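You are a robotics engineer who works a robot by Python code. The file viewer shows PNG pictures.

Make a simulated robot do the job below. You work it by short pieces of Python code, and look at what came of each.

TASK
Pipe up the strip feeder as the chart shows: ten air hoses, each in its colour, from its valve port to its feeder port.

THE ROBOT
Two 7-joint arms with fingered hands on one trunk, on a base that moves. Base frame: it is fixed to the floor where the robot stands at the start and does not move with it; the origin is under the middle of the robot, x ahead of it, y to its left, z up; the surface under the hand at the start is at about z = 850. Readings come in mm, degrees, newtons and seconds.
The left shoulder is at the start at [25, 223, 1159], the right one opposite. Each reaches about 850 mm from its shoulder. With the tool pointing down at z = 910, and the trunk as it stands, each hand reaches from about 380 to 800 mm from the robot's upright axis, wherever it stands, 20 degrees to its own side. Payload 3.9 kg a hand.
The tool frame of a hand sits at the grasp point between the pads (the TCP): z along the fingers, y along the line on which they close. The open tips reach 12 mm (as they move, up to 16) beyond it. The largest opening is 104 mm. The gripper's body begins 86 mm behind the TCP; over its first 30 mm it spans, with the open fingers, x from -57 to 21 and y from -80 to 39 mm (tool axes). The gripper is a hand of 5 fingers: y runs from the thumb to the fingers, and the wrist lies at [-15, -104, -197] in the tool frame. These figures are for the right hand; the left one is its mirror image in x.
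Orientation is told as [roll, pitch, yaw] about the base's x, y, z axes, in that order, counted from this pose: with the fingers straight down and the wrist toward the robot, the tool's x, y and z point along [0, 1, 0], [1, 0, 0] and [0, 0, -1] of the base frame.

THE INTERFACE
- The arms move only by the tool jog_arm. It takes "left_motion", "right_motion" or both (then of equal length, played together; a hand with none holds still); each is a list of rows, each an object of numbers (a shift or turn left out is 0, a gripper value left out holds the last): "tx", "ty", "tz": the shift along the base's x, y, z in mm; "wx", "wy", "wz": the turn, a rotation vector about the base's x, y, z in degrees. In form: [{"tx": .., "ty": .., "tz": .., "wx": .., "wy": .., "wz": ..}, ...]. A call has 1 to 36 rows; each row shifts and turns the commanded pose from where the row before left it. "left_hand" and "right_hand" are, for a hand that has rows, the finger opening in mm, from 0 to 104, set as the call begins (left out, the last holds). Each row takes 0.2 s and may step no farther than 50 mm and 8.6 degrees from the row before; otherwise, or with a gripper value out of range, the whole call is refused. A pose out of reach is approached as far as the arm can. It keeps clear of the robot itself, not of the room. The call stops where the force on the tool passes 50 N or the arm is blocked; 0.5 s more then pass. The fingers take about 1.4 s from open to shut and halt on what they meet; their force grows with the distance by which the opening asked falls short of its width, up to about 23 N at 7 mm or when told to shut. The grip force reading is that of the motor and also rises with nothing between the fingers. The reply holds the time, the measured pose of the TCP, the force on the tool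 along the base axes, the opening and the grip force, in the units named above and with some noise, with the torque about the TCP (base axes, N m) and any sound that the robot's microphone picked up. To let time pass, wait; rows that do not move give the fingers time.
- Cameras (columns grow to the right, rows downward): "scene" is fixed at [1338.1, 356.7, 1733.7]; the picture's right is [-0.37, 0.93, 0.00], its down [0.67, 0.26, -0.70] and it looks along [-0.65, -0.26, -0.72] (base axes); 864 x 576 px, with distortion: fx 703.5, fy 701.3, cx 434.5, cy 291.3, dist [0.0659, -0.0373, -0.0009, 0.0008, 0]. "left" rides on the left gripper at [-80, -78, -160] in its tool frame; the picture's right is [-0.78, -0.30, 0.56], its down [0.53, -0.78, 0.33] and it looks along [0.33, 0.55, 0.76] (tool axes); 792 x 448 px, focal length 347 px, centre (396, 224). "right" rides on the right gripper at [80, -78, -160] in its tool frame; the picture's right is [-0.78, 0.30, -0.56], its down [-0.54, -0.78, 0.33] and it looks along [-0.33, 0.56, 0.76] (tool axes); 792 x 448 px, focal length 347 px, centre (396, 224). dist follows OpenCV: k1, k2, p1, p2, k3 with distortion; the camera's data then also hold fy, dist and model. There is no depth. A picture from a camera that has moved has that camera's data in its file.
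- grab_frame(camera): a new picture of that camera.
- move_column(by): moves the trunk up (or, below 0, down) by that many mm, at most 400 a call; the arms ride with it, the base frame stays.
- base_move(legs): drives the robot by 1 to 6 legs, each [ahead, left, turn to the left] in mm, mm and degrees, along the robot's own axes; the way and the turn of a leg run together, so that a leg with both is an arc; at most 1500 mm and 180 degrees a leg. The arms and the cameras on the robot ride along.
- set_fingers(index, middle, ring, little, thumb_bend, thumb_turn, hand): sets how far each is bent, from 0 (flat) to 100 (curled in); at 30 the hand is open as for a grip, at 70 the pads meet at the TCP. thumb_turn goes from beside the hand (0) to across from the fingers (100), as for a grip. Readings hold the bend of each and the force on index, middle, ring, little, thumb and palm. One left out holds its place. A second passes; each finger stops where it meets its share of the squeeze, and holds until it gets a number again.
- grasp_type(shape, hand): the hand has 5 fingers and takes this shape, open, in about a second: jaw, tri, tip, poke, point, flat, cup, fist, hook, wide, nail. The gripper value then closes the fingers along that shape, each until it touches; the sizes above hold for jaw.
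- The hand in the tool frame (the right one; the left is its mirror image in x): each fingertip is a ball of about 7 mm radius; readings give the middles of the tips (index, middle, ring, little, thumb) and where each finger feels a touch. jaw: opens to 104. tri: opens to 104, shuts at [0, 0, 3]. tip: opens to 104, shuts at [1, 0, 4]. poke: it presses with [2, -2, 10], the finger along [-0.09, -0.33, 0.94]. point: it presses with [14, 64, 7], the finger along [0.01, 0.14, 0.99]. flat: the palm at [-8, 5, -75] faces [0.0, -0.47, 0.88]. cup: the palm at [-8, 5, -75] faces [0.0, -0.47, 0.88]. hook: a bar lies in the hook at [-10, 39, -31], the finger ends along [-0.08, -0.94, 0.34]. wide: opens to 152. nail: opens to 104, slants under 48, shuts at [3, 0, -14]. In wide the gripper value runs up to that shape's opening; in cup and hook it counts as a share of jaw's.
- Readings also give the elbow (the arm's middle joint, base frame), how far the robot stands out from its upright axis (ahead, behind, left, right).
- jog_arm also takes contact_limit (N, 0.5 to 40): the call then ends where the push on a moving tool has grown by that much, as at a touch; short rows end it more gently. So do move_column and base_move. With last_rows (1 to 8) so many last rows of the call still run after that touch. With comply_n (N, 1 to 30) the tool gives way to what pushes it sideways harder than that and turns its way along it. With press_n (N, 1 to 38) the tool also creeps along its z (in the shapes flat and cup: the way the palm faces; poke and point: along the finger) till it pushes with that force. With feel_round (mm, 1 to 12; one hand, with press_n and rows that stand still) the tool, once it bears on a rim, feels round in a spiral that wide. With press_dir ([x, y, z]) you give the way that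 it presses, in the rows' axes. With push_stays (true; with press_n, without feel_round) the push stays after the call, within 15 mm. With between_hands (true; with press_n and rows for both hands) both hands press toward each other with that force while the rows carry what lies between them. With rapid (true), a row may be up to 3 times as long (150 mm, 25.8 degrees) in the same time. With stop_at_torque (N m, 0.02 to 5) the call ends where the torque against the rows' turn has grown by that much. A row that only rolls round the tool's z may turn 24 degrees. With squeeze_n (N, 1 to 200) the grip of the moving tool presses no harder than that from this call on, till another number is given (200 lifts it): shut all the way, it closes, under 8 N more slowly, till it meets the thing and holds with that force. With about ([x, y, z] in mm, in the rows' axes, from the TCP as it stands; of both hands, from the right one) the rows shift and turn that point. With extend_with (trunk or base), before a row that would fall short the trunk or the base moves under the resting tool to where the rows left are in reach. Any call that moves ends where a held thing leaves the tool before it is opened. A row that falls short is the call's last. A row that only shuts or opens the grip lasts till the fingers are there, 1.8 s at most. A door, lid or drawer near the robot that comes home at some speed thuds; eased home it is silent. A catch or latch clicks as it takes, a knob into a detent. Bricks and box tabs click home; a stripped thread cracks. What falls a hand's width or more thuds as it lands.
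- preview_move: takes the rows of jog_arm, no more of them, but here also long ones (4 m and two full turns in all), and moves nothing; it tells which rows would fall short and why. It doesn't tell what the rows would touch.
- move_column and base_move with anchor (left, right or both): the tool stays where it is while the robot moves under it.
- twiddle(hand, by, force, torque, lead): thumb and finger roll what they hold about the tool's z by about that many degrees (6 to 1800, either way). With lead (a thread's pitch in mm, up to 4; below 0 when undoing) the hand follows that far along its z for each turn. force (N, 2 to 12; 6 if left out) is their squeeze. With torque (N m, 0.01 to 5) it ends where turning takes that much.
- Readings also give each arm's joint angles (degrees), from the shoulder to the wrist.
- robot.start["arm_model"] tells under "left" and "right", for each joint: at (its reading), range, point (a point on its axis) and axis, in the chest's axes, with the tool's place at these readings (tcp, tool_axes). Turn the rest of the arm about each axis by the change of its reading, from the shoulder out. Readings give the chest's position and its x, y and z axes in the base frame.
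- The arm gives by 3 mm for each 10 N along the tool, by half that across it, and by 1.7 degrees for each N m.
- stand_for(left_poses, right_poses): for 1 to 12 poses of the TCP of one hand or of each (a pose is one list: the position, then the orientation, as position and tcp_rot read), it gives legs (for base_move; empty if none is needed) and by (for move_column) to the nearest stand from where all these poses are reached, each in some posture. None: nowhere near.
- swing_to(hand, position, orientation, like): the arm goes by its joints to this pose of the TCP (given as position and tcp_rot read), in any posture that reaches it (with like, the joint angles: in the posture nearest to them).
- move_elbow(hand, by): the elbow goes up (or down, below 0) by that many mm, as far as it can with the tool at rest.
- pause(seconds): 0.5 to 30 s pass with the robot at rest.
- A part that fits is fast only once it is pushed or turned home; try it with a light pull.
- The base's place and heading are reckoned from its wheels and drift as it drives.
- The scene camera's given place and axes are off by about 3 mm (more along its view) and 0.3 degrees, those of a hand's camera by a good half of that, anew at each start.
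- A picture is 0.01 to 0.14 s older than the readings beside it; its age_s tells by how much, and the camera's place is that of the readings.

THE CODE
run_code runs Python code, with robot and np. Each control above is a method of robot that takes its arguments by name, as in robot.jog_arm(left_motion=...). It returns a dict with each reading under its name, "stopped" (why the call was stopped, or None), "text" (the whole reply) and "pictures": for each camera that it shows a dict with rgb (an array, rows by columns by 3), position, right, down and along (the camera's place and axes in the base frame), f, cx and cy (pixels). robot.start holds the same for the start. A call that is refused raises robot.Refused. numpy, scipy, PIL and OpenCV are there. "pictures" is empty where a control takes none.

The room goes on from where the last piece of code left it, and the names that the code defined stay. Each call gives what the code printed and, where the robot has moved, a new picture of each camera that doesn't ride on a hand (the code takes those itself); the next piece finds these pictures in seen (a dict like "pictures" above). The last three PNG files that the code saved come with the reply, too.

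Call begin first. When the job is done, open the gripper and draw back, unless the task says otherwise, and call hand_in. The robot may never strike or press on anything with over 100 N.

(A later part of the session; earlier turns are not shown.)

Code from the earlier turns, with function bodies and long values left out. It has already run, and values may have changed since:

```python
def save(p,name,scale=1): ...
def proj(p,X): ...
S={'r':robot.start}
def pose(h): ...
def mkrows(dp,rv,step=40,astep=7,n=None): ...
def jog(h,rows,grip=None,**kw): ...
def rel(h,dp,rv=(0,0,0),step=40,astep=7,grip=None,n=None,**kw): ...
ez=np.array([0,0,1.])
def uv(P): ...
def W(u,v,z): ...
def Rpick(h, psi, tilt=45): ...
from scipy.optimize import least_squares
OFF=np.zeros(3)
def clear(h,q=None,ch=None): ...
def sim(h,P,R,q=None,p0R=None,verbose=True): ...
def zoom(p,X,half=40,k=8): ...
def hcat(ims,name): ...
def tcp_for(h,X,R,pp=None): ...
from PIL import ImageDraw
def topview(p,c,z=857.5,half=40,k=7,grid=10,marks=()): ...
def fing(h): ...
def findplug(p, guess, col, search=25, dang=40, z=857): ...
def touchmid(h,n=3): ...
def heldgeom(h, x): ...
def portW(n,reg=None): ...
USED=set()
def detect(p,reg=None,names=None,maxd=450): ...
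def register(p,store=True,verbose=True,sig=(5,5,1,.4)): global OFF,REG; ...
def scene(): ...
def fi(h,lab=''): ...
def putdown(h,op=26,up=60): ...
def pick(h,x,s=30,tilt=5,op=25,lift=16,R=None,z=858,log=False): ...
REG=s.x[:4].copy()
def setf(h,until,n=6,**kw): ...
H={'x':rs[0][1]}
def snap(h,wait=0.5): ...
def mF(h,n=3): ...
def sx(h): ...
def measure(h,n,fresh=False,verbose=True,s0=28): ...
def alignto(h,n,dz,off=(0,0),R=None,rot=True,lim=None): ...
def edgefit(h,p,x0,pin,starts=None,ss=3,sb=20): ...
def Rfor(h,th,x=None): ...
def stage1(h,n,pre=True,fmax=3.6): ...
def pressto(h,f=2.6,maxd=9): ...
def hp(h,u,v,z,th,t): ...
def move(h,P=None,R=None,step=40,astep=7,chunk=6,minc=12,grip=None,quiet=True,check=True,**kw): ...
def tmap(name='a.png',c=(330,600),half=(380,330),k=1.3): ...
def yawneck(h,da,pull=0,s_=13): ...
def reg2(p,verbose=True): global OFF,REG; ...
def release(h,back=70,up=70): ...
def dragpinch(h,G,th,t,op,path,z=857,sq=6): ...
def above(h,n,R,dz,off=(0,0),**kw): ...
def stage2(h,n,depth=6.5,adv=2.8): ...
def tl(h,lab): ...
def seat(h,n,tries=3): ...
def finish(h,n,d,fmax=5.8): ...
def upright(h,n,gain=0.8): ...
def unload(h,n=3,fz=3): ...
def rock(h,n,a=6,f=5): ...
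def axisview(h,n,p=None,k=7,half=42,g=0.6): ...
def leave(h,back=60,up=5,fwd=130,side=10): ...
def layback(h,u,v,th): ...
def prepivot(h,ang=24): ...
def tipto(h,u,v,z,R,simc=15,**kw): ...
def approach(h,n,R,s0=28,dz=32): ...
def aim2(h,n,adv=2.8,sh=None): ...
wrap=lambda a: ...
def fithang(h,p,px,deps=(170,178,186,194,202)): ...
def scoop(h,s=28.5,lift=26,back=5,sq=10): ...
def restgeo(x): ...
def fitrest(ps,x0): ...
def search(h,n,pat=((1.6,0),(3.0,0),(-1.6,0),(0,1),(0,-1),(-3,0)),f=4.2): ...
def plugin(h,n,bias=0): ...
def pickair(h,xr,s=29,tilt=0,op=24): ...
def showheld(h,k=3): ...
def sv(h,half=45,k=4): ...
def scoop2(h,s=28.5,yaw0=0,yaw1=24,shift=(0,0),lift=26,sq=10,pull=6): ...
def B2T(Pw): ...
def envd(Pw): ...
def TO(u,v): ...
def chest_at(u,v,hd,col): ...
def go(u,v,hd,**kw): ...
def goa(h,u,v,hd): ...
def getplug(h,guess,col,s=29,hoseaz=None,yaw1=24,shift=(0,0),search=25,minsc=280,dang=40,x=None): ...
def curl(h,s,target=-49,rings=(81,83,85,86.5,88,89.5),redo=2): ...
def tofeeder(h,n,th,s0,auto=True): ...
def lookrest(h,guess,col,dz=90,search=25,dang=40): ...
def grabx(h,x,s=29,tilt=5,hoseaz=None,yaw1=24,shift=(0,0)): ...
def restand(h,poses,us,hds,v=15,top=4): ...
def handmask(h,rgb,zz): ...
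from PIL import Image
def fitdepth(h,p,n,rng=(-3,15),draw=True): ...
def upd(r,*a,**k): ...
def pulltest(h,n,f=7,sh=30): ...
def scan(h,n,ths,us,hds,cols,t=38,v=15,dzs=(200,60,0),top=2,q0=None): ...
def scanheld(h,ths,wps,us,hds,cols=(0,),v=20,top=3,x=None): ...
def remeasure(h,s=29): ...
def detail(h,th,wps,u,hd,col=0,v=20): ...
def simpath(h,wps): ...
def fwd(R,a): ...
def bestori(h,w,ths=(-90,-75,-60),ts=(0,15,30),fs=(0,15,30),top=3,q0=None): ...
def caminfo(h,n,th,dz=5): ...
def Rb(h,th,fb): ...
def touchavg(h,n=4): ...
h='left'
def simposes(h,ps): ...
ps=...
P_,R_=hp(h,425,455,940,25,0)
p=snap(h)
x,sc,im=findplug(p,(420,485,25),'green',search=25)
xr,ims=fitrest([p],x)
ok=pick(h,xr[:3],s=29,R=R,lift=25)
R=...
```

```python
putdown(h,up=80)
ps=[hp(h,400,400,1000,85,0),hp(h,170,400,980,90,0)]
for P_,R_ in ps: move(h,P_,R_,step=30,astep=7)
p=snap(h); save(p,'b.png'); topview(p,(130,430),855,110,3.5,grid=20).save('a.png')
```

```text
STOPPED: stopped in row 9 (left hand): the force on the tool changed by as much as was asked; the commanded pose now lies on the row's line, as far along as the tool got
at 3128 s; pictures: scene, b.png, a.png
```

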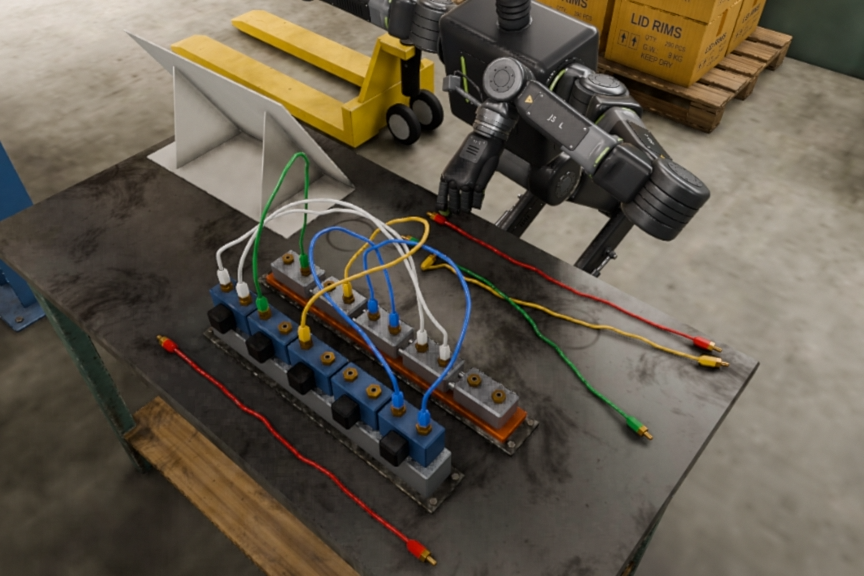

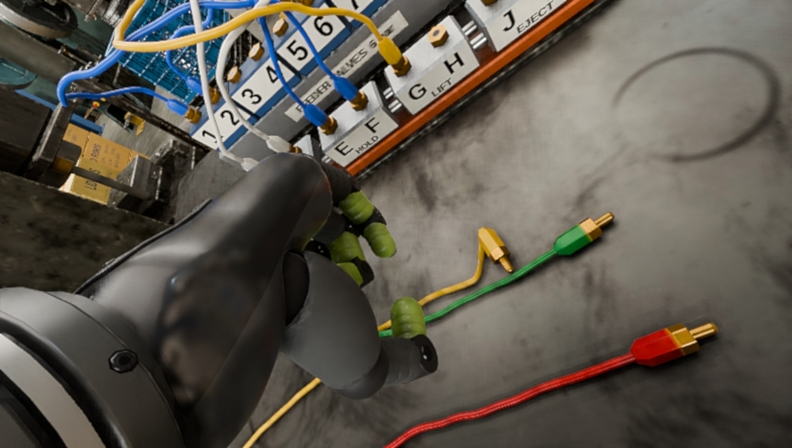

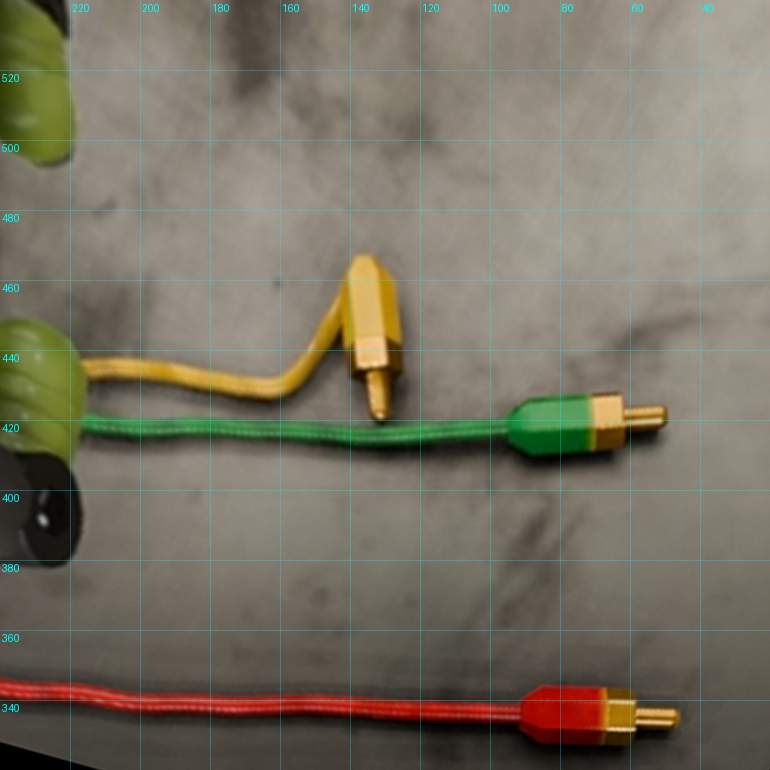

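```python
x,xr=lookrest(h,(50,421,-88),'green')
curl.__defaults__=(-52,(81,82.5,84,85.5,87,88.5),2)
ok=grabx(h,xr[:3],tilt=5,shift=(-20,-8)); print(ok,H['x']); fi(h); print(clear(h))
```

```text
[(218, [50.0, 422.0, -85.0, 1.0, 3.0]), (218, [50.0, 422.0, -85.0, 1.0, 3.0]), (218, [50.0, 422.0, -85.0, 1.0, 3.0])]
flat [ 50.9 422.4 -85. ] 656 rest [ 50.2 422.4 -85.4   0.9   2.6]
  idx [ -4.5   9.5 -13.7] mid [  8.4  -2.2 -58.9] thumb [ -2.  -14.7 -15. ] touch [[-2.1, 5.0, -11.3], None, None, None, [-2.0, -9.3, -12.1]] ff [19.4, 0.0, 0.0, 0.1, 20.6, 0.0] w 7.3 F [-0.1, -0.6, -0.2] pos [ 82.  420.2 851.5]
 ring 81 [77.0, 80.0] ff 10.8 12.6 x [-5.0, -2.0, -9.0, 27.0, -68.0, 12.0, 57.0] 201
 redo [26.8, 8.3, 0.7]
 ring 81 [75.0, 81.0] ff 10.2 11.5 x [-5.0, -2.0, -9.0, 27.0, -70.0, 11.0, 57.0] 194
 redo [25.6, 7.0, -1.4]
 ring 81 [77.0, 81.0] ff 11.0 12.4 x [-5.0, -3.0, -9.0, 27.0, -68.0, 11.0, 57.0] 198
 ring 82.5 [77.0, 82.0] ff 10.7 10.8 x [-5.0, -3.0, -9.0, 27.0, -67.0, 11.0, 56.0] 199
 ring 84 [78.0, 84.0] ff 11.4 10.8 x [-5.0, -3.0, -9.0, 27.0, -66.0, 12.0, 56.0] 196
 ring 85.5 [79.0, 85.0] ff 12.2 10.6 x [-6.0, -2.0, -9.0, 27.0, -64.0, 10.0, 56.0] 195
 ring 87 [79.0, 87.0] ff 12.2 9.2 x [-6.0, -3.0, -9.0, 27.0, -63.0, 12.0, 56.0] 198
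 ring 88.5 [80.0, 88.0] ff 12.5 9.1 x [-6.0, -3.0, -9.0, 27.0, -62.0, 12.0, 55.0] 198
False [ -5.5  -2.9  -9.   27.3 -61.9  11.9  55.3]
 [75.0, 100.0, 80.0, 88.0, 50.0, 100.0] idx [ -4.6   8.4 -13.3] mid [  8.   -2.3 -59. ] th [ -7.9 -16.3 -12.5] ff [12.5, 0.1, 0.1, 0.0, 9.2, 0.0] [[-5.8, 4.8, -7.9], None, None, None, [-5.5, -10.5, -10.2]] None
(74, 'cam', 'chart')
at 3176 s; pictures: scene, a.png
```

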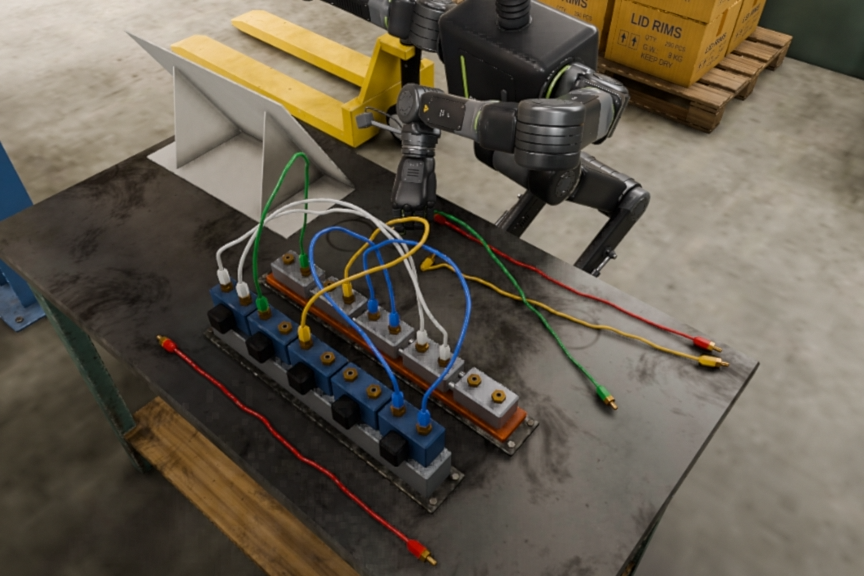

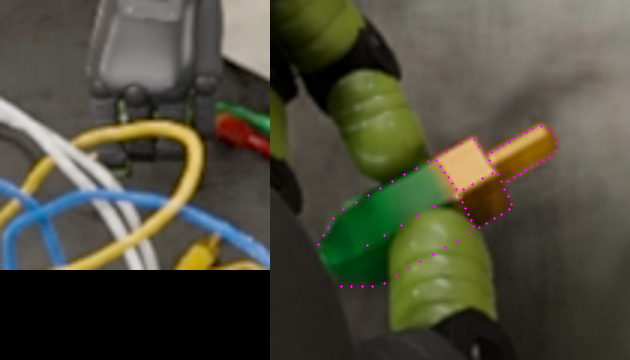

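```python
def heldnow(h,s=28):
    pin=touchmid(h,2)[0]; p=snap(h,0)
    rs=edgefit(h,p,[0,0,0,s],pin,sb=25,starts=[[*pin,s,t,b,ro] for t,b,ro in ((-75,2,0),(-58,4,20),(-42,4,40),(-45,15,20),(-68,14,50))]); H['x']=rs[0][1]; H['pin']=pin; H['p']=p
    print('held',np.round(H['x'],0).tolist(),round(-rs[0][0]),S['r'][h+'_bend'],S['r'][h+'_finger forces'],S['r'][h+'_fingertips'][2:4]); return H['x']
setf(h,lambda f:f[2][1]>3,n=4,ring=69,little=88); heldnow(h)
upd(robot.set_fingers(hand=h,ring=78,little=86)); heldnow(h)
upd(robot.set_fingers(hand=h,ring=81,little=85)); heldnow(h)
hcat([sv(h,k=3),showheld(h)],'a.png')
```

```text
held [-6.0, -2.0, -9.0, 27.0, -81.0, 2.0, 58.0] 187 [75.0, 100.0, 71.0, 88.0, 50.0, 100.0] [4.4, 0.1, 0.0, 0.1, 4.6, 0.1] [[27.3, 4.9, -3.0], [31.7, -13.5, -44.9]]
held [-5.0, -2.0, -8.0, 27.0, -73.0, 9.0, 56.0] 196 [75.0, 100.0, 75.0, 86.0, 50.0, 100.0] [5.4, 0.1, 0.0, 0.1, 6.3, 0.1] [[24.9, -3.7, -8.6], [33.1, -13.4, -41.5]]
held [-5.0, -2.0, -9.0, 27.0, -67.0, 11.0, 56.0] 202 [75.0, 100.0, 76.0, 85.0, 50.0, 100.0] [6.2, 0.0, 0.1, 0.0, 6.8, 0.0] [[24.6, -6.2, -10.2], [33.0, -13.7, -38.0]]
at 3182 s; pictures: scene, a.png
```

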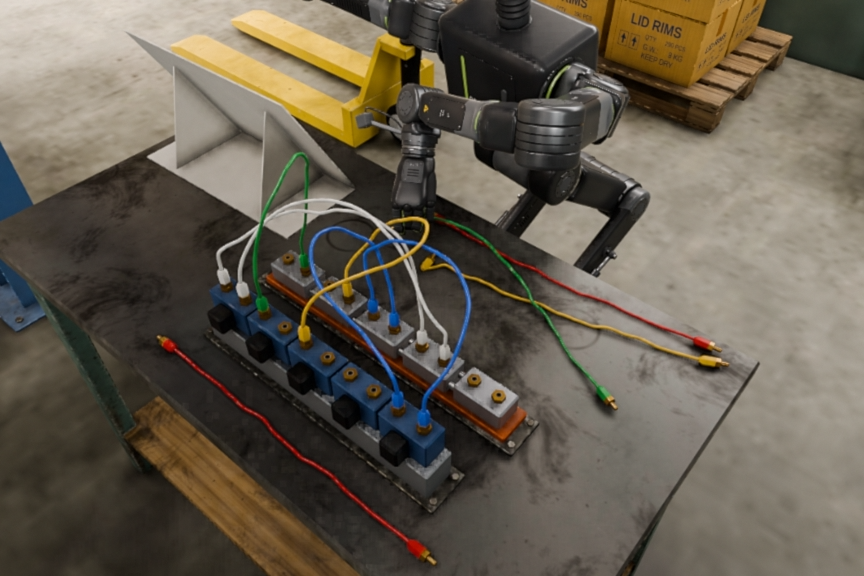

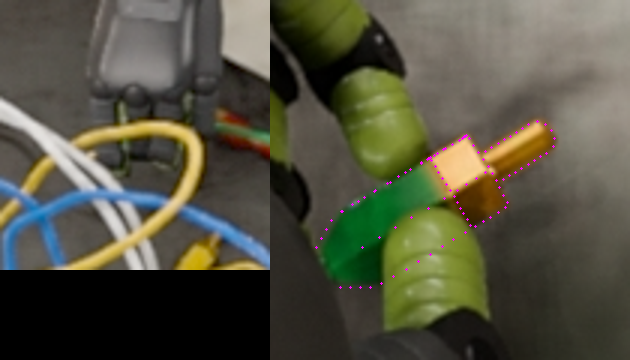

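```python
setf(h,lambda f:f[3][1]>35,n=4,little=35); heldnow(h); a1=sv(h,k=3)
setf(h,lambda f:S['r'][h+'_bend'][3]>=77,n=3,little=79); heldnow(h)
hcat([a1,sv(h,k=3),showheld(h)],'a.png')
```

```text
held [-6.0, -3.0, -9.0, 27.0, -55.0, 13.0, 50.0] 197 [75.0, 100.0, 79.0, 54.0, 50.0, 100.0] [4.1, 0.0, 0.1, 0.0, 5.5, 0.0] [[25.3, -11.2, -15.7], [39.6, 32.4, -14.0]]
held [-4.0, -3.0, -10.0, 28.0, -47.0, 12.0, 49.0] 189 [75.0, 100.0, 80.0, 78.0, 50.0, 100.0] [3.3, 0.0, 0.0, 0.0, 4.0, 0.1] [[25.0, -11.8, -20.8], [37.7, -5.9, -24.0]]
at 3190 s; pictures: scene, a.png
```

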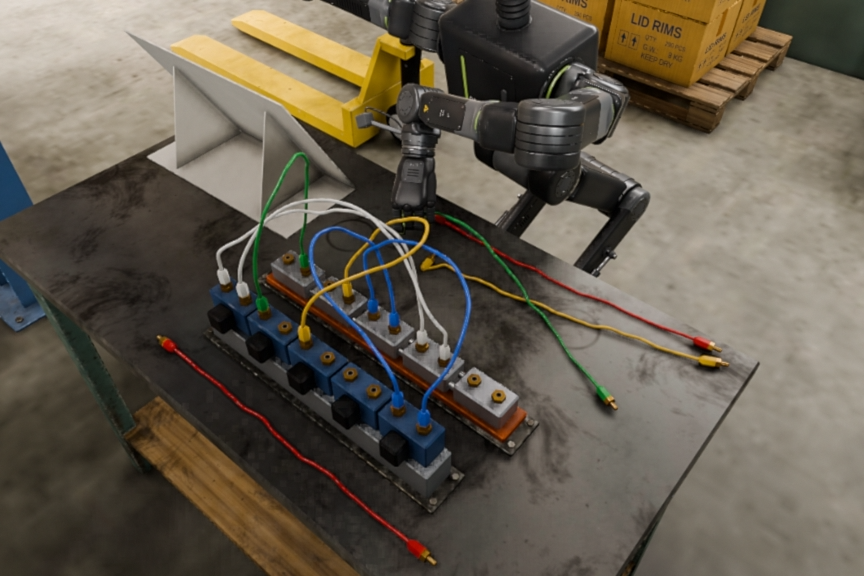

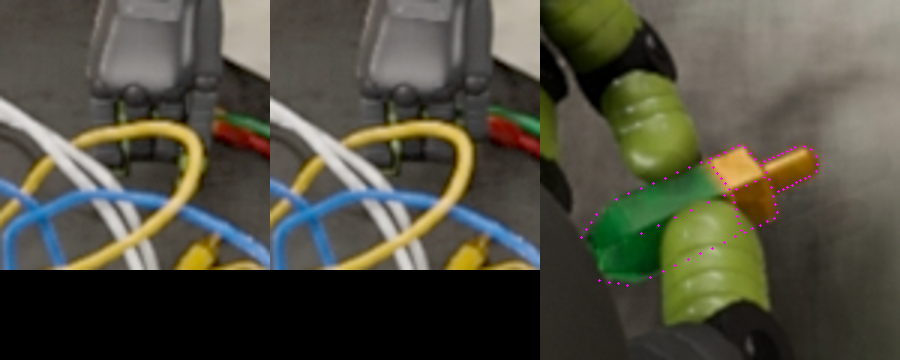

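```python
jog(h,[{}]*4,squeeze_n=13); fi(h)
upd(robot.set_fingers(hand=h,little=82)); heldnow(h); fi(h)
hcat([sv(h,k=3),showheld(h)],'a.png')
```

```text
[75.0, 100.0, 81.0, 79.0, 50.0, 100.0] idx [ -5.4   6.9 -12.6] mid [  8.3  -2.2 -58.8] th [ -8.1 -15.  -14.5] ff [2.5, 0.1, 0.0, 0.0, 3.2, 0.1] [[-3.9, 2.4, -11.1], None, None, None, [-4.8, -10.9, -9.0]] None
held [-4.0, -4.0, -10.0, 28.0, -41.0, 12.0, 48.0] 186 [75.0, 100.0, 81.0, 81.0, 50.0, 100.0] [2.6, 0.1, 0.0, 0.1, 3.0, 0.1] [[23.5, -12.9, -22.4], [33.6, -10.4, -30.9]]
 [75.0, 100.0, 81.0, 81.0, 50.0, 100.0] idx [ -5.4   6.9 -12.6] mid [  8.3  -2.2 -58.8] th [ -8.1 -15.  -14.5] ff [2.6, 0.1, 0.0, 0.1, 3.0, 0.1] [[-4.4, 1.9, -10.3], None, None, None, [-3.7, -9.9, -9.3]] None
at 3192 s; pictures: scene, a.png
```

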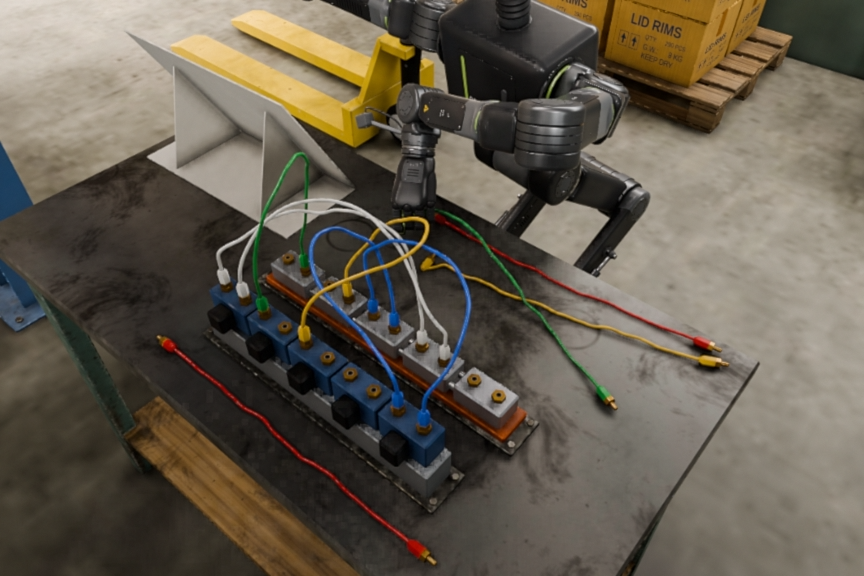

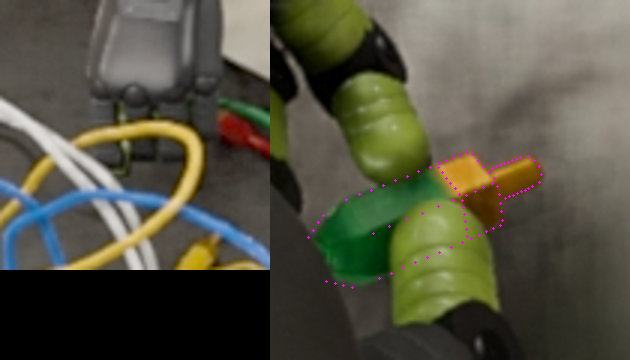

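```python
jog(h,[{}],squeeze_n=11)
upd(robot.set_fingers(hand=h,index=78)); fi(h); heldnow(h)
hcat([sv(h,k=3),showheld(h)],'a.png')
```

```text
[75.0, 100.0, 81.0, 81.0, 50.0, 100.0] idx [ -5.3   6.3 -11.8] mid [  8.3  -2.2 -58.8] th [ -8.1 -15.  -14.5] ff [4.7, 0.1, 0.1, 0.0, 4.3, 0.0] [[-5.8, 1.2, -8.6], None, None, None, [-5.0, -11.8, -7.4]] None
held [-5.0, -4.0, -9.0, 27.0, -38.0, 8.0, 50.0] 188 [75.0, 100.0, 81.0, 81.0, 50.0, 100.0] [4.7, 0.1, 0.1, 0.1, 4.3, 0.0] [[23.5, -12.9, -22.4], [33.6, -10.4, -30.9]]
at 3194 s; pictures: scene, a.png
```

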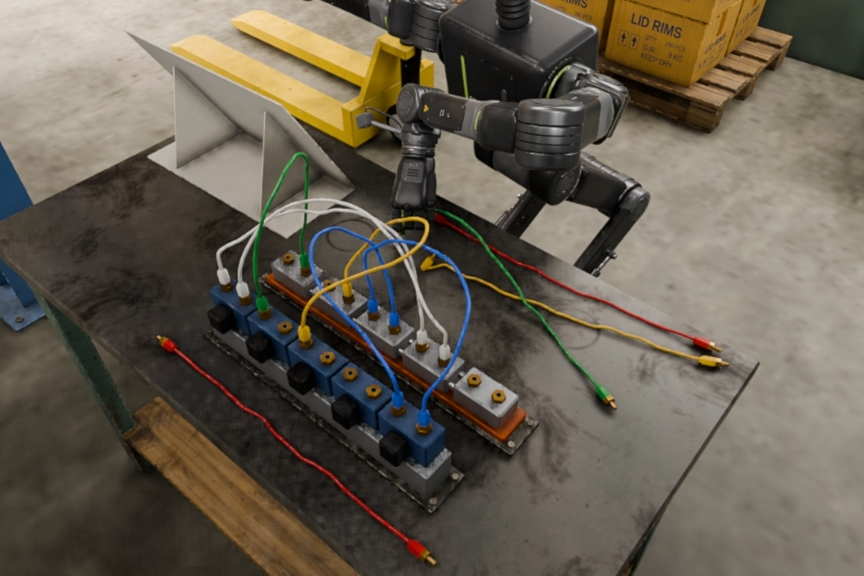

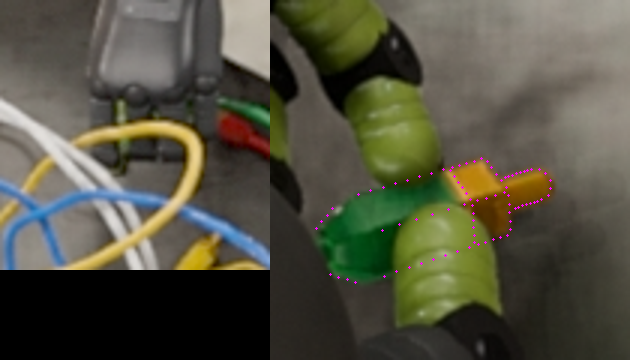

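```python
layback(h,50,420,100)
x,xr=lookrest(h,(22,424,-85),'green'); save(S['lastp'],'b.png')
```

```text
STOPPED: stopped in row 6 (left hand): the force on the tool changed by as much as was asked; the commanded pose now lies on the row's line, as far along as the tool got
[(221, [11.0, 430.0, -63.0, 4.0, 0.0]), (221, [11.0, 430.0, -63.0, 4.0, 0.0]), (221, [11.0, 430.0, -63.0, 4.0, 0.0])]
flat [ 10.4 429.5 -64.7] 750 rest [ 10.7 429.9 -63.4   4.3   0.3]
at 3210 s; pictures: scene, a.png, b.png
```

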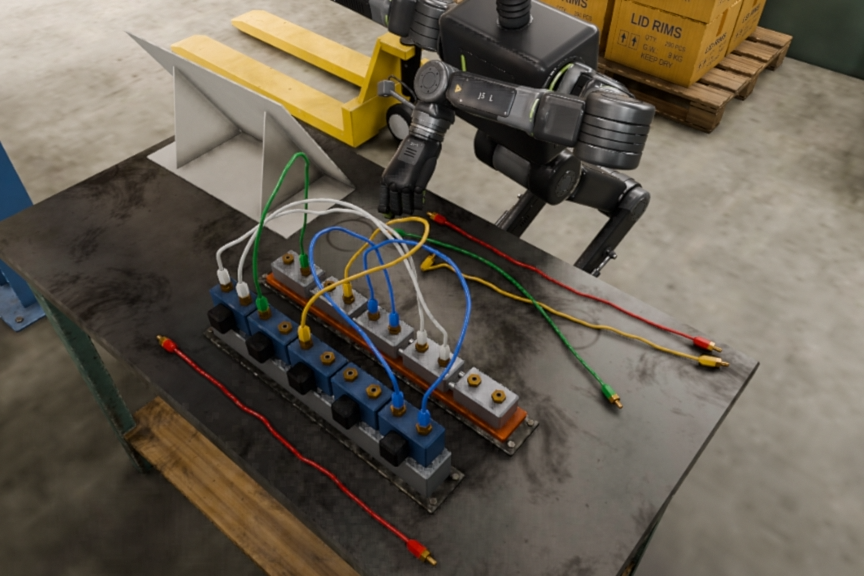

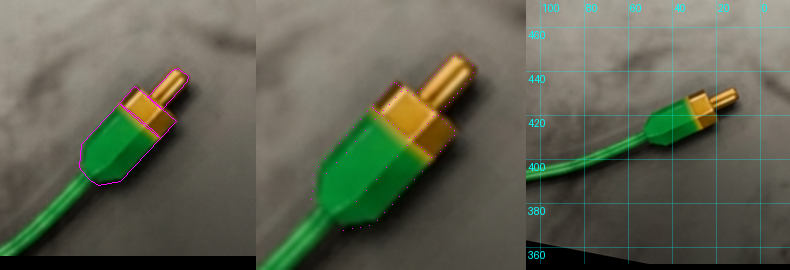

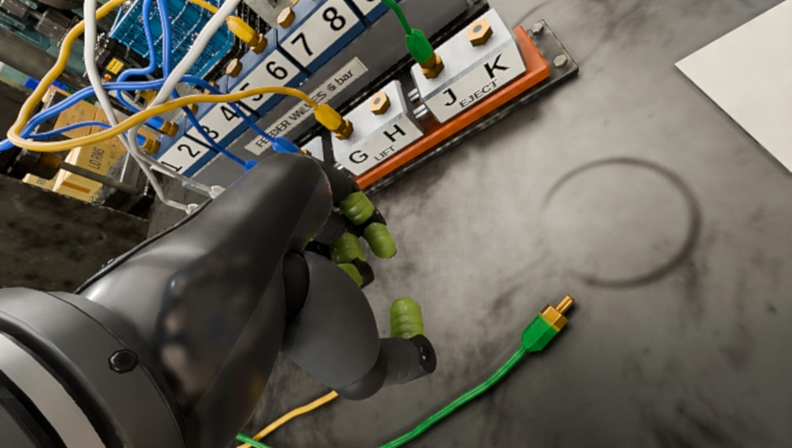

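```python
def scoop2(h,s=28.5,yaw0=0,yaw1=24,shift=(0,0),lift=26,sq=10,pull=6):
    if np.any(shift): rel(h,W(shift[0],shift[1],0),step=6)
    if yaw0: yawneck(h,yaw0,pull)
    jog(h,[{}]*2,grip=0,squeeze_n=20); P,R=pose(h); y=R[:,1].copy(); y[2]=0; y/=np.linalg.norm(y); Rv=np.array([np.cross(y,-ez),y,-ez]).T
    move(h,P+[0,0,lift],Rv,step=10)
    setf(h,lambda f:f[2][1]>14,ring=50,little=50)
    setf(h,lambda f:f[2][2]>-5,n=3,ring=63,little=58)
    yawneck(h,sx(h)*yaw1,0); H['sv']=sv(h)
    setf(h,lambda f:f[2][1]<-4,n=3,ring=77,little=60)
    jog(h,[{}]*4,squeeze_n=sq)
    setf(h,lambda f:S['r'][h+'_bend'][2]>=78.5,n=2,ring=80); x=heldnow(h,s)
    if x[4]<-80: print('ring missed'); return False
    setf(h,lambda f:S['r'][h+'_bend'][3]>=77,n=3,little=79); x=heldnow(h,s)
    if x[4]>-50: return True
    return curl(h,s,redo=0)
curl.__defaults__=(-51,(81.5,83,84.5,86,87.5),0)
ok=grabx(h,xr[:3],s=29.5,tilt=3,hoseaz=108,shift=(15,0)); print(ok,H['x']); fi(h); print(clear(h))
```

```text
idx [ -2.9   9.4 -13.4] mid [  8.6  -2.  -58.5] thumb [ -3.3 -12.8 -15. ] touch [[-1.5, 4.9, -12.0], None, None, None, [-2.0, -7.3, -13.3]] ff [20.6, 0.0, 0.1, 0.1, 21.4, 0.0] w 6.9 F [-0.4, 0.0, 0.1] pos [ 39.6 415.5 851.9]
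held [-4.0, 2.0, -7.0, 28.0, -62.0, 8.0, 57.0] 198 [73.0, 100.0, 78.0, 60.0, 50.0, 99.0] [10.0, 0.0, 0.0, 0.0, 10.7, 0.0] [[25.0, -7.9, -13.5], [42.5, 22.9, -13.4]]
held [-4.0, -1.0, -7.0, 27.0, -51.0, 3.0, 12.0] 190 [75.0, 100.0, 79.0, 77.0, 50.0, 100.0] [8.4, 0.1, 0.0, 0.0, 9.2, 0.0] [[24.8, -10.9, -17.5], [36.1, -5.3, -22.3]]
 ring 81.5 [81.0, 80.0] ff 9.3 9.2 x [-4.0, -2.0, -8.0, 28.0, -46.0, 4.0, 16.0] 188
True [ -3.6  -1.7  -8.5  28.  -45.7   4.   15.6]
 [75.0, 100.0, 81.0, 80.0, 50.0, 100.0] idx [ -4.3   8.6 -13.5] mid [  8.6  -2.  -58.5] th [ -3.3 -14.8 -11.1] ff [9.4, 0.1, 0.0, 0.0, 9.2, 0.0] [[-3.8, 5.4, -8.0], None, None, None, [-3.8, -9.8, -8.7]] None
(43, 'cam', 'chart')
at 3242 s; pictures: scene, a.png
```

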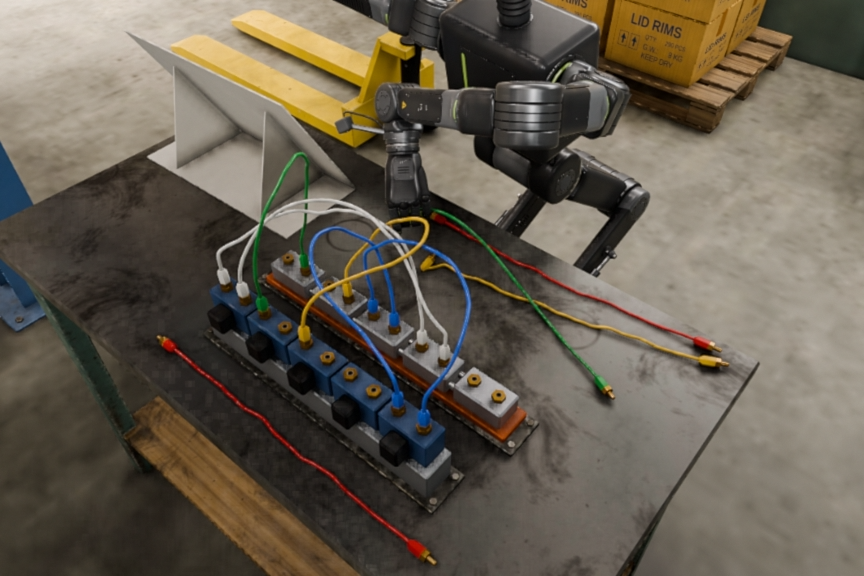

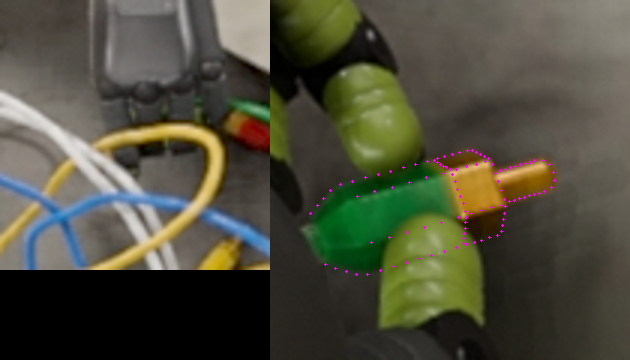

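```python
def holding(h):
    ff=S['r'][h+'_finger forces']; return ff[0]>2 and ff[4]>2
def carry(h,wps,step=12,astep=4,**kw):
    for w_ in wps:
        tipto(h,*w_,step=step,astep=astep,**kw); ff=S['r'][h+'_finger forces']; ft=np.array(S['r'][h+'_fingertips']); print(np.round(w_[:3]),'ff',ff[0],ff[4],'gap %.1f'%np.linalg.norm(ft[0]-ft[4]),clear(h))
        if not holding(h): print('LOST'); return False
    return True
pu=uv(portW('K')); R=Rfor(h,25)
wps=[(45,440,885,Rpick(h,95,5)),(35,465,890,Rpick(h,60,15)),(15,490,900,Rpick(h,35,30)),(pu[0]+25,pu[1]-110,965,R)]
simpath(h,wps)
ok=carry(h,wps); heldnow(h); p=snap(h); reg2(p); save(p,'a.png')
```

```text
[ 45 440 885] sim err 0 marg 18 (57, 'cam', 'chart') [ 127.   32. -109.  126.   73.  -90.  109.]
[ 35 465 890] sim err 0 marg 18 (102, 'cam', 'chart') [ 121.   37. -102.  123.   64.  -79.   66.]
[ 15 490 900] sim err 0 marg 23 (104, 'palm', 'chart') [118.  35. -99. 120.  57. -73.  39.]
[ -3. 518. 965.] sim err 0 marg 26 (74, 'palm', 'chart') [121.  30. -95. 115.  56. -77.  21.]
[ 45 440 885] ff 9.2 8.6 gap 23.5 (97, 'cam', 'chart')
[ 35 465 890] ff 9.2 8.7 gap 23.5 (121, 'cam', 'chart')
[ 15 490 900] ff 9.3 8.6 gap 23.5 (103, 'palm', 'chart')
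[ -3. 518. 965.] ff 8.8 8.3 gap 23.5 (70, 'palm', 'chart')
held [-2.0, -2.0, -8.0, 29.0, -39.0, 5.0, 10.0] 192 [75.0, 100.0, 81.0, 80.0, 50.0, 100.0] [8.9, 0.1, 0.0, 0.1, 8.4, 0.1] [[24.7, -12.0, -21.5], [35.2, -9.2, -26.8]]
reg [-36.2  -9.2  -0.8  -3. ] ['H', 'K'] med res 0.07
at 3255 s; pictures: scene, a.png
```

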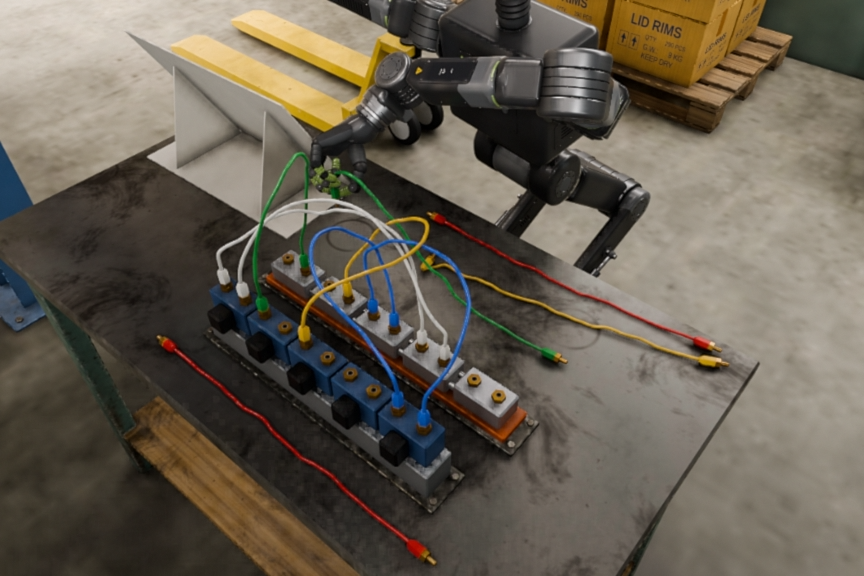

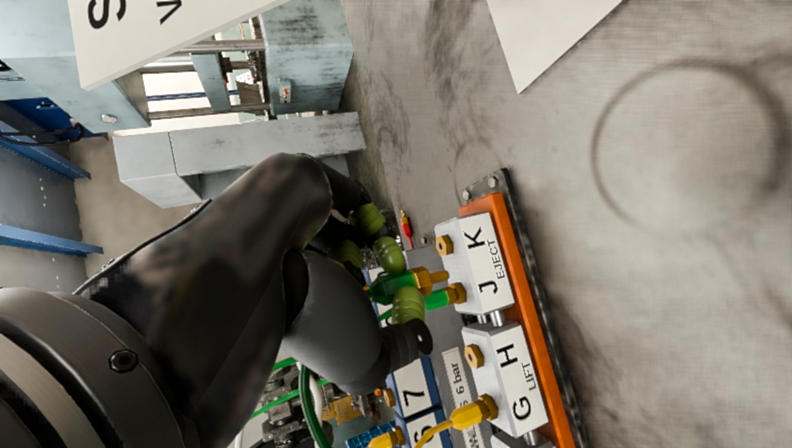

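```python
for th in (25,30,35,40):
    R=Rfor(h,th); print(th,end=' '); 
    P_=portW('K')+[0,0,-13]-R@heldgeom(h,H['x'])[0]; q_,_,_=sim(h,P_,R); print('   cam',np.round(B2T(P_+R@np.array([-80,-78,-160]))))
    x0=H['x'].copy(); x0[5]=0; R=Rfor(h,th,x0); P_=portW('K')+[0,0,30]-R@np.array([-5.2,3.2,0]); q_,_,_=sim(h,P_,R); print('   stage2 thumb tip rel J',np.round(uv(P_+R@np.array([-3,-32,3])-portW('J'))))
```

```text
25 sim err 0 marg 38 (59, 'palm', 'chart') [ 118.   23. -104.   89.   62.  -58.   10.]
   cam [  -5.  477. 1009.]
sim err 0 marg 39 (67, 'palm', 'chart') [ 119.   27. -103.   94.   59.  -57.   15.]
   stage2 thumb tip rel J [-11. -14.  29.]
30 sim err 0 marg 38 (50, 'cam', 'chart') [ 118.   21. -105.   88.   61.  -62.   15.]
   cam [ -20.  478. 1009.]
sim err 0 marg 39 (58, 'cam', 'chart') [ 119.   24. -103.   93.   58.  -61.   20.]
   stage2 thumb tip rel J [-12. -17.  29.]
35 sim err 0 marg 38 (36, 'cam', 'chart') [ 118.   19. -105.   87.   60.  -65.   20.]
   cam [ -34.  481. 1009.]
sim err 0 marg 39 (43, 'cam', 'chart') [ 120.   22. -104.   92.   57.  -65.   24.]
   stage2 thumb tip rel J [-13. -19.  29.]
40 sim err 0 marg 38 (21, 'cam', 'chart') [ 118.   17. -106.   85.   60.  -69.   24.]
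   cam [ -49.  485. 1009.]
sim err 0 marg 38 (28, 'cam', 'chart') [ 120.   20. -105.   90.   57.  -68.   29.]
   stage2 thumb tip rel J [-15. -22.  29.]
at 3255 s; pictures: none, as the robot has not moved
```

```python
R=Rfor(h,35)
above(h,'K',R,42,(5,-40),step=10,astep=3,check=False,contact_limit=5); fi(h); print(clear(h))
sc=approach(h,'K',R,29); print(clear(h))
```

```text
[75.0, 100.0, 81.0, 80.0, 50.0, 100.0] idx [ -4.3   8.6 -13.5] mid [  8.6  -2.  -58.5] th [ -3.3 -14.8 -11.1] ff [8.9, 0.0, 0.0, 0.0, 8.4, 0.0] [[-3.5, 5.5, -8.0], None, None, None, [-2.6, -10.0, -7.4]] None
(50, 'palm', 'chart')
reg [-37.6  -8.1  -2.1  -3.2] ['H', 'K'] med res 0.09
pin [-2.6 -2.5 -8.2] held [ -2.6  -1.6  -8.3  28.7 -42.    3.7  12.6] score 195 tip-port [ 0.2 -1.3 33.3] lean [-0.2 -3.2]
 [75.0, 100.0, 81.0, 80.0, 50.0, 100.0] idx [ -4.3   8.6 -13.5] mid [  8.6  -2.  -58.5] th [ -3.3 -14.8 -11.1] ff [8.7, 0.0, 0.0, 0.0, 8.4, 0.0] [[-3.4, 3.8, -8.1], None, None, None, [-2.6, -10.7, -8.8]] None
reg [-37.9  -7.2  -0.8  -3.2] ['H', 'K'] med res 0.12
pin [-2.6 -2.5 -8.2] held [ -2.5  -1.7  -8.2  28.6 -41.8   4.   10.4] score 191 tip-port [-0.1 -1.2 14.8] lean [-0.3 -0.1]
(34, 'cam', 'chart')
at 3265 s; pictures: scene, a.png, b.png
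```

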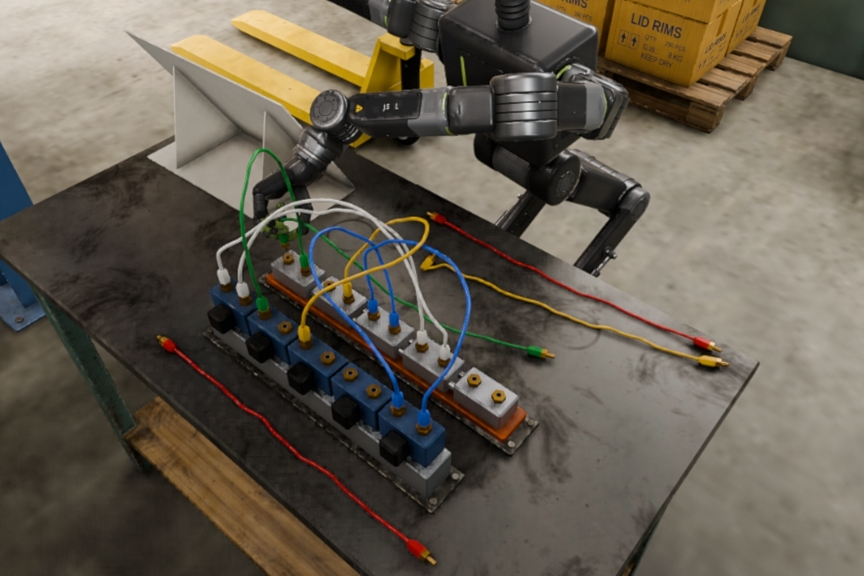

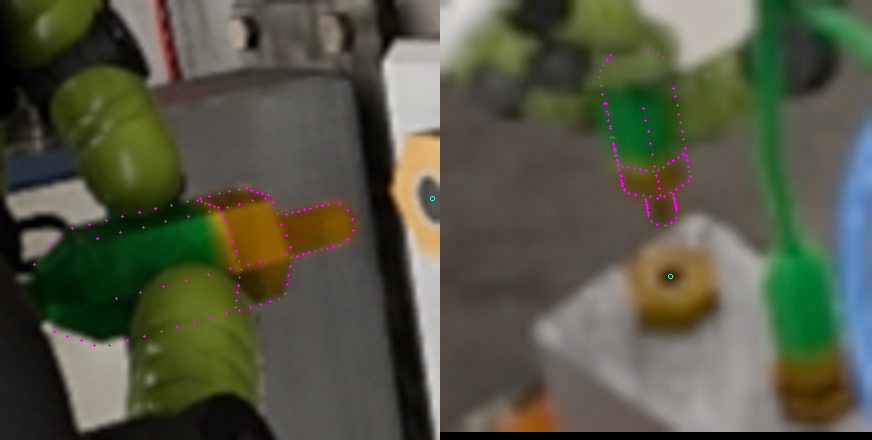

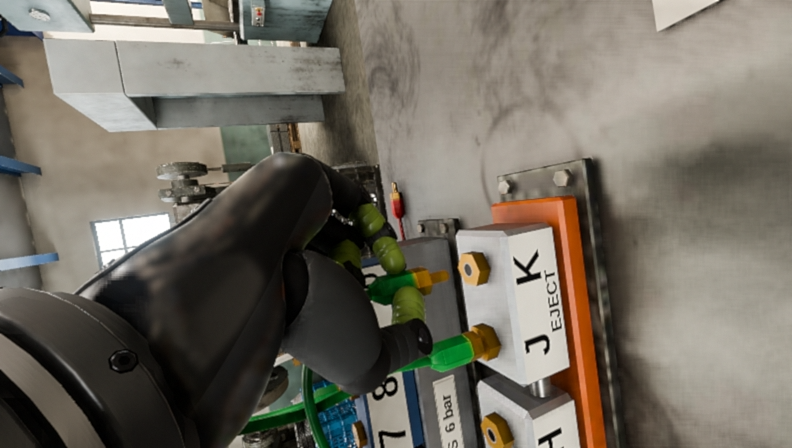

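```python
_register=register
def register(p,store=True,verbose=True,sig=None):
    global REG,OFF
    if sig is not None: return _register(p,store,verbose,sig)
    reg=REG.copy()
    for it in range(2):
        d=detect(p,reg); ns=list(d)
        # drop holes that sit far from where they are expected (covered or false)
        ns=[n for n in ns if np.linalg.norm(proj(p,portW(n,reg))[0]-d[n])*((portW(n,reg)-p['position'])@p['along'])/p['f']<(3.2 if len(d)<4 else 6)]
        if len(ns)<1: print('register: none'); return None
        sg=np.array((5,5,1,.4) if len(ns)>2 else (2.5,2.5,1.2,.12) if len(ns)==2 else (1.2,1.2,1.2,.02))
        o=least_squares(lambda x:np.r_[(proj(p,[portW(n,x) for n in ns])-np.array([d[n] for n in ns])).ravel(),0.5*(x-np.r_[REG[:2],REG[2] if len(ns)<3 else -1,REG[3]])/sg],reg,loss='soft_l1',f_scale=0.5); reg=o.x
    if verbose: print('reg',np.round(reg,2),ns,'med res %.2f'%np.median(np.abs(o.fun)))
    if store: REG=reg; OFF=np.r_[reg[:2],0]
    return reg
alignto(h,'K',8,lim=3); measure(h,'K')
d=stage1(h,'K',pre=False); USED.add('K'); fi(h); axisview(h,'K').save('b.png'); print(d)
```

```text
reg [-37.8  -7.3  -1.1  -3.2] ['K'] med res 0.03
pin [-2.6 -2.5 -8.2] held [ -2.5  -1.7  -8.3  28.6 -41.5   3.9  11.1] score 189 tip-port [0.4 1.  8.5] lean [0.3 0.4]
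reg [-37.   -7.3  -0.8  -3.2] ['K'] med res 0.05
pin [-2.6 -2.5 -8.2] held [ -2.5  -1.6  -8.3  28.6 -41.8   3.4  11.7] score 185 tip-port [0.4 0.2 3.5] lean [ 0.2 -0.4]
STOPPED: stopped in row 7 (left hand): the force on the tool changed by as much as was asked; the commanded pose now lies on the row's line, as far along as the tool got
K depth 0.8 lean -2.0 score 145
 [75.0, 100.0, 81.0, 80.0, 50.0, 100.0] idx [ -3.8   8.9 -13.9] mid [  8.6  -2.  -58.5] th [ -2.9 -15.3 -11.1] ff [9.5, 0.1, 0.0, 0.0, 8.2, 0.0] [[-3.2, 4.7, -7.8], None, None, None, [-2.3, -10.1, -7.8]] None
register: none
0.8330749574145442
at 3276 s; pictures: scene, a.png, b.png
```

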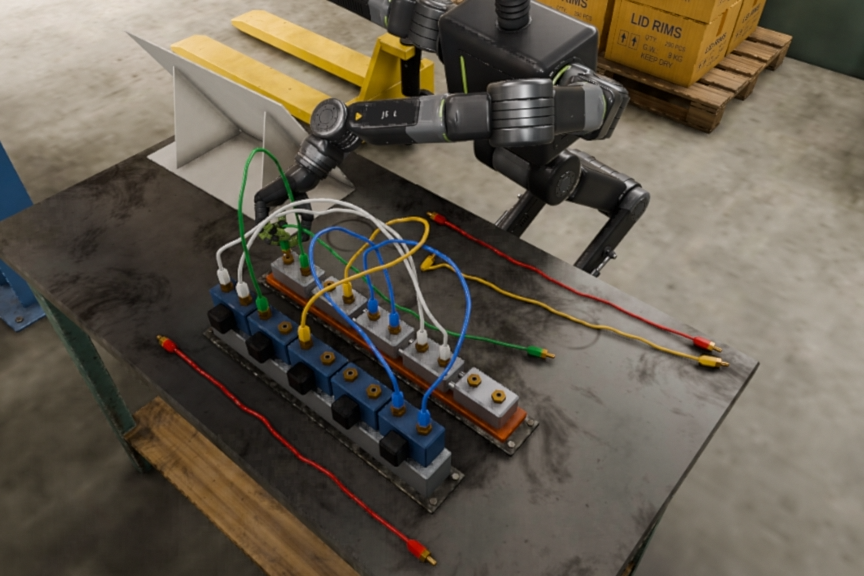

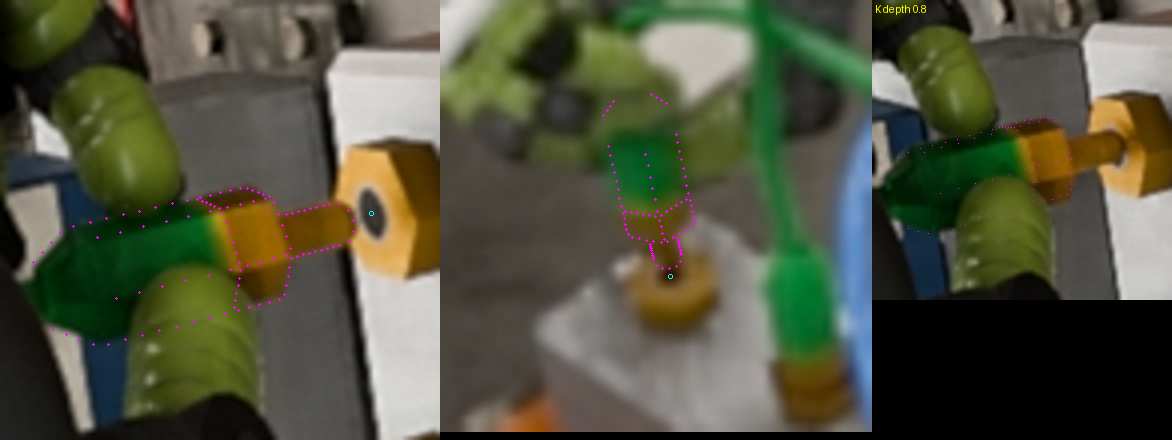

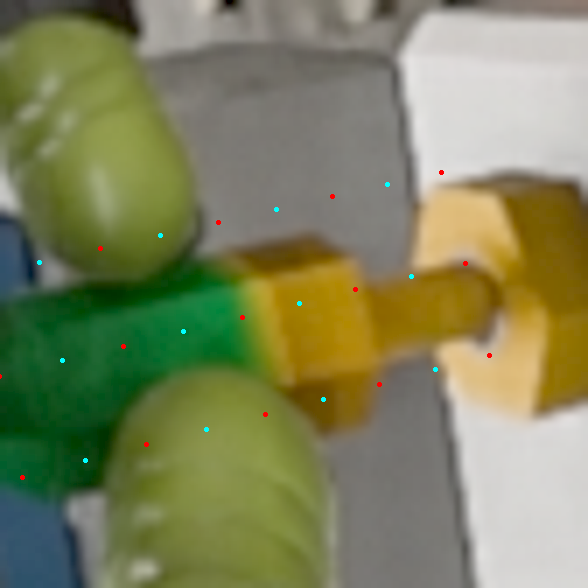

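```python
print(REG); REG=np.array([-37.2,-7.3,-0.9,-3.2]); OFF=np.r_[REG[:2],0]
def closeup(h,n,k=14,half=20):
    p=snap(h); q=scene(); out=[]
    for pic,hf,kk in ((p,half,k),(q,half//2,2*k)):
        im,zz=zoom(pic,portW(n)+[0,0,3],hf,kk); im=Image.fromarray((255*(np.array(im)/255.)**0.7).astype(np.uint8)); d=ImageDraw.Draw(im)
        for X,c in [(portW(n),(255,0,0))]+[(portW(n)+W(3.2*np.cos(a),3.2*np.sin(a),0),(0,255,255)) for a in np.arange(0,6.28,0.5236)]+[(portW(n)+W(6,0,0),(255,0,255)),(portW(n)+W(0,6,0),(0,0,255))]:
            u=(proj(pic,X)[0]-np.array(zz[:2])+.5)*zz[2]; d.ellipse([u[0]-2,u[1]-2,u[0]+2,u[1]+2],fill=c)
        out.append(im)
    return out
hcat(closeup(h,'K'),'a.png'); print(uv(mF(h,3)-H['F0']))
```

```text
[-39.8  -7.3  -1.2  -3.2]
[-0.   0.2  1.4]
at 3277 s; pictures: scene, a.png
```

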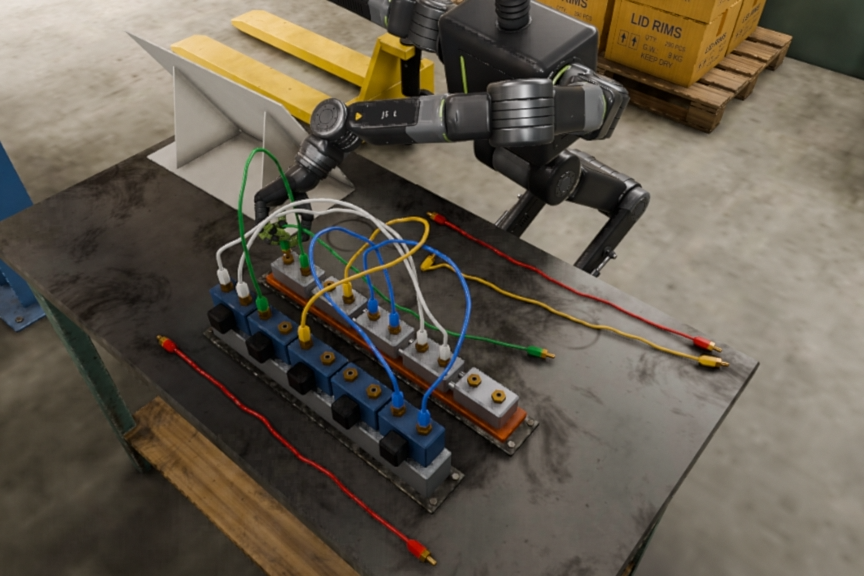

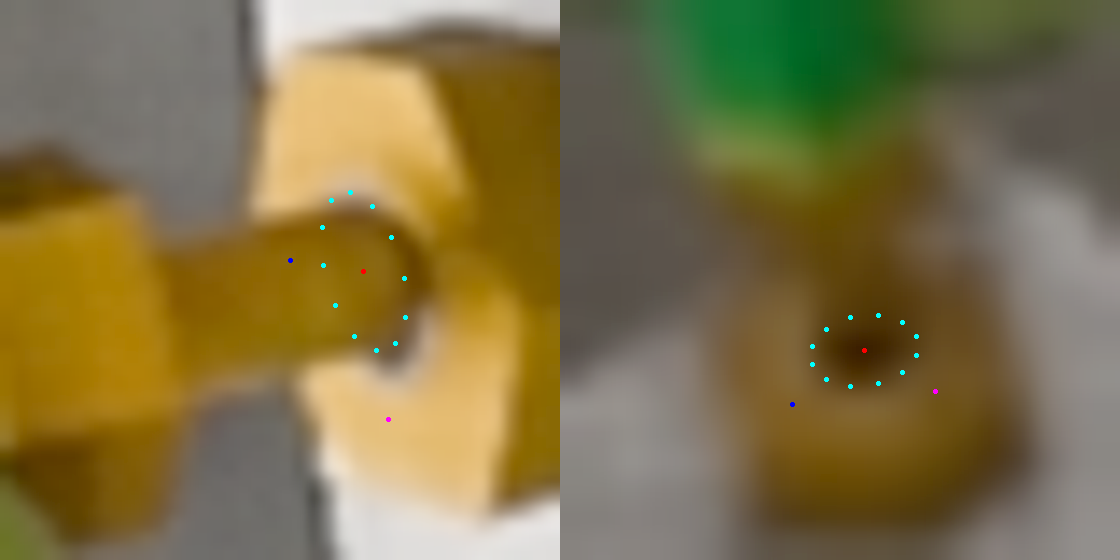

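```python
def hop(h,du,dv,f=3.6,up=2.5,maxd=10):
    jog(h,mkrows((0,0,up),(0,0,0),n=1)+[{}]+mkrows(W(du,dv,0),(0,0,0),n=1)+[{}]*2)
    dn,F=pressto(h,f,maxd=maxd); print('down',dn-up,uv(F)); return dn-up
hop(h,0.8,1.8); hcat(closeup(h,'K'),'a.png'); fi(h)
p=snap(h); d,im=fitdepth(h,p,'K'); im.save('b.png')
```

```text
down 5.0 [-0.6  0.   4. ]
 [75.0, 100.0, 81.0, 80.0, 50.0, 100.0] idx [ -3.8   8.9 -13.9] mid [  8.6  -2.  -58.5] th [ -3.5 -13.6 -11.4] ff [8.7, 0.0, 0.0, 0.0, 8.6, 0.1] [[-1.7, 5.0, -8.9], None, None, None, [-2.3, -8.5, -10.0]] None
K depth 4.7 lean 2.2 score 158
at 3284 s; pictures: scene, a.png, b.png
```

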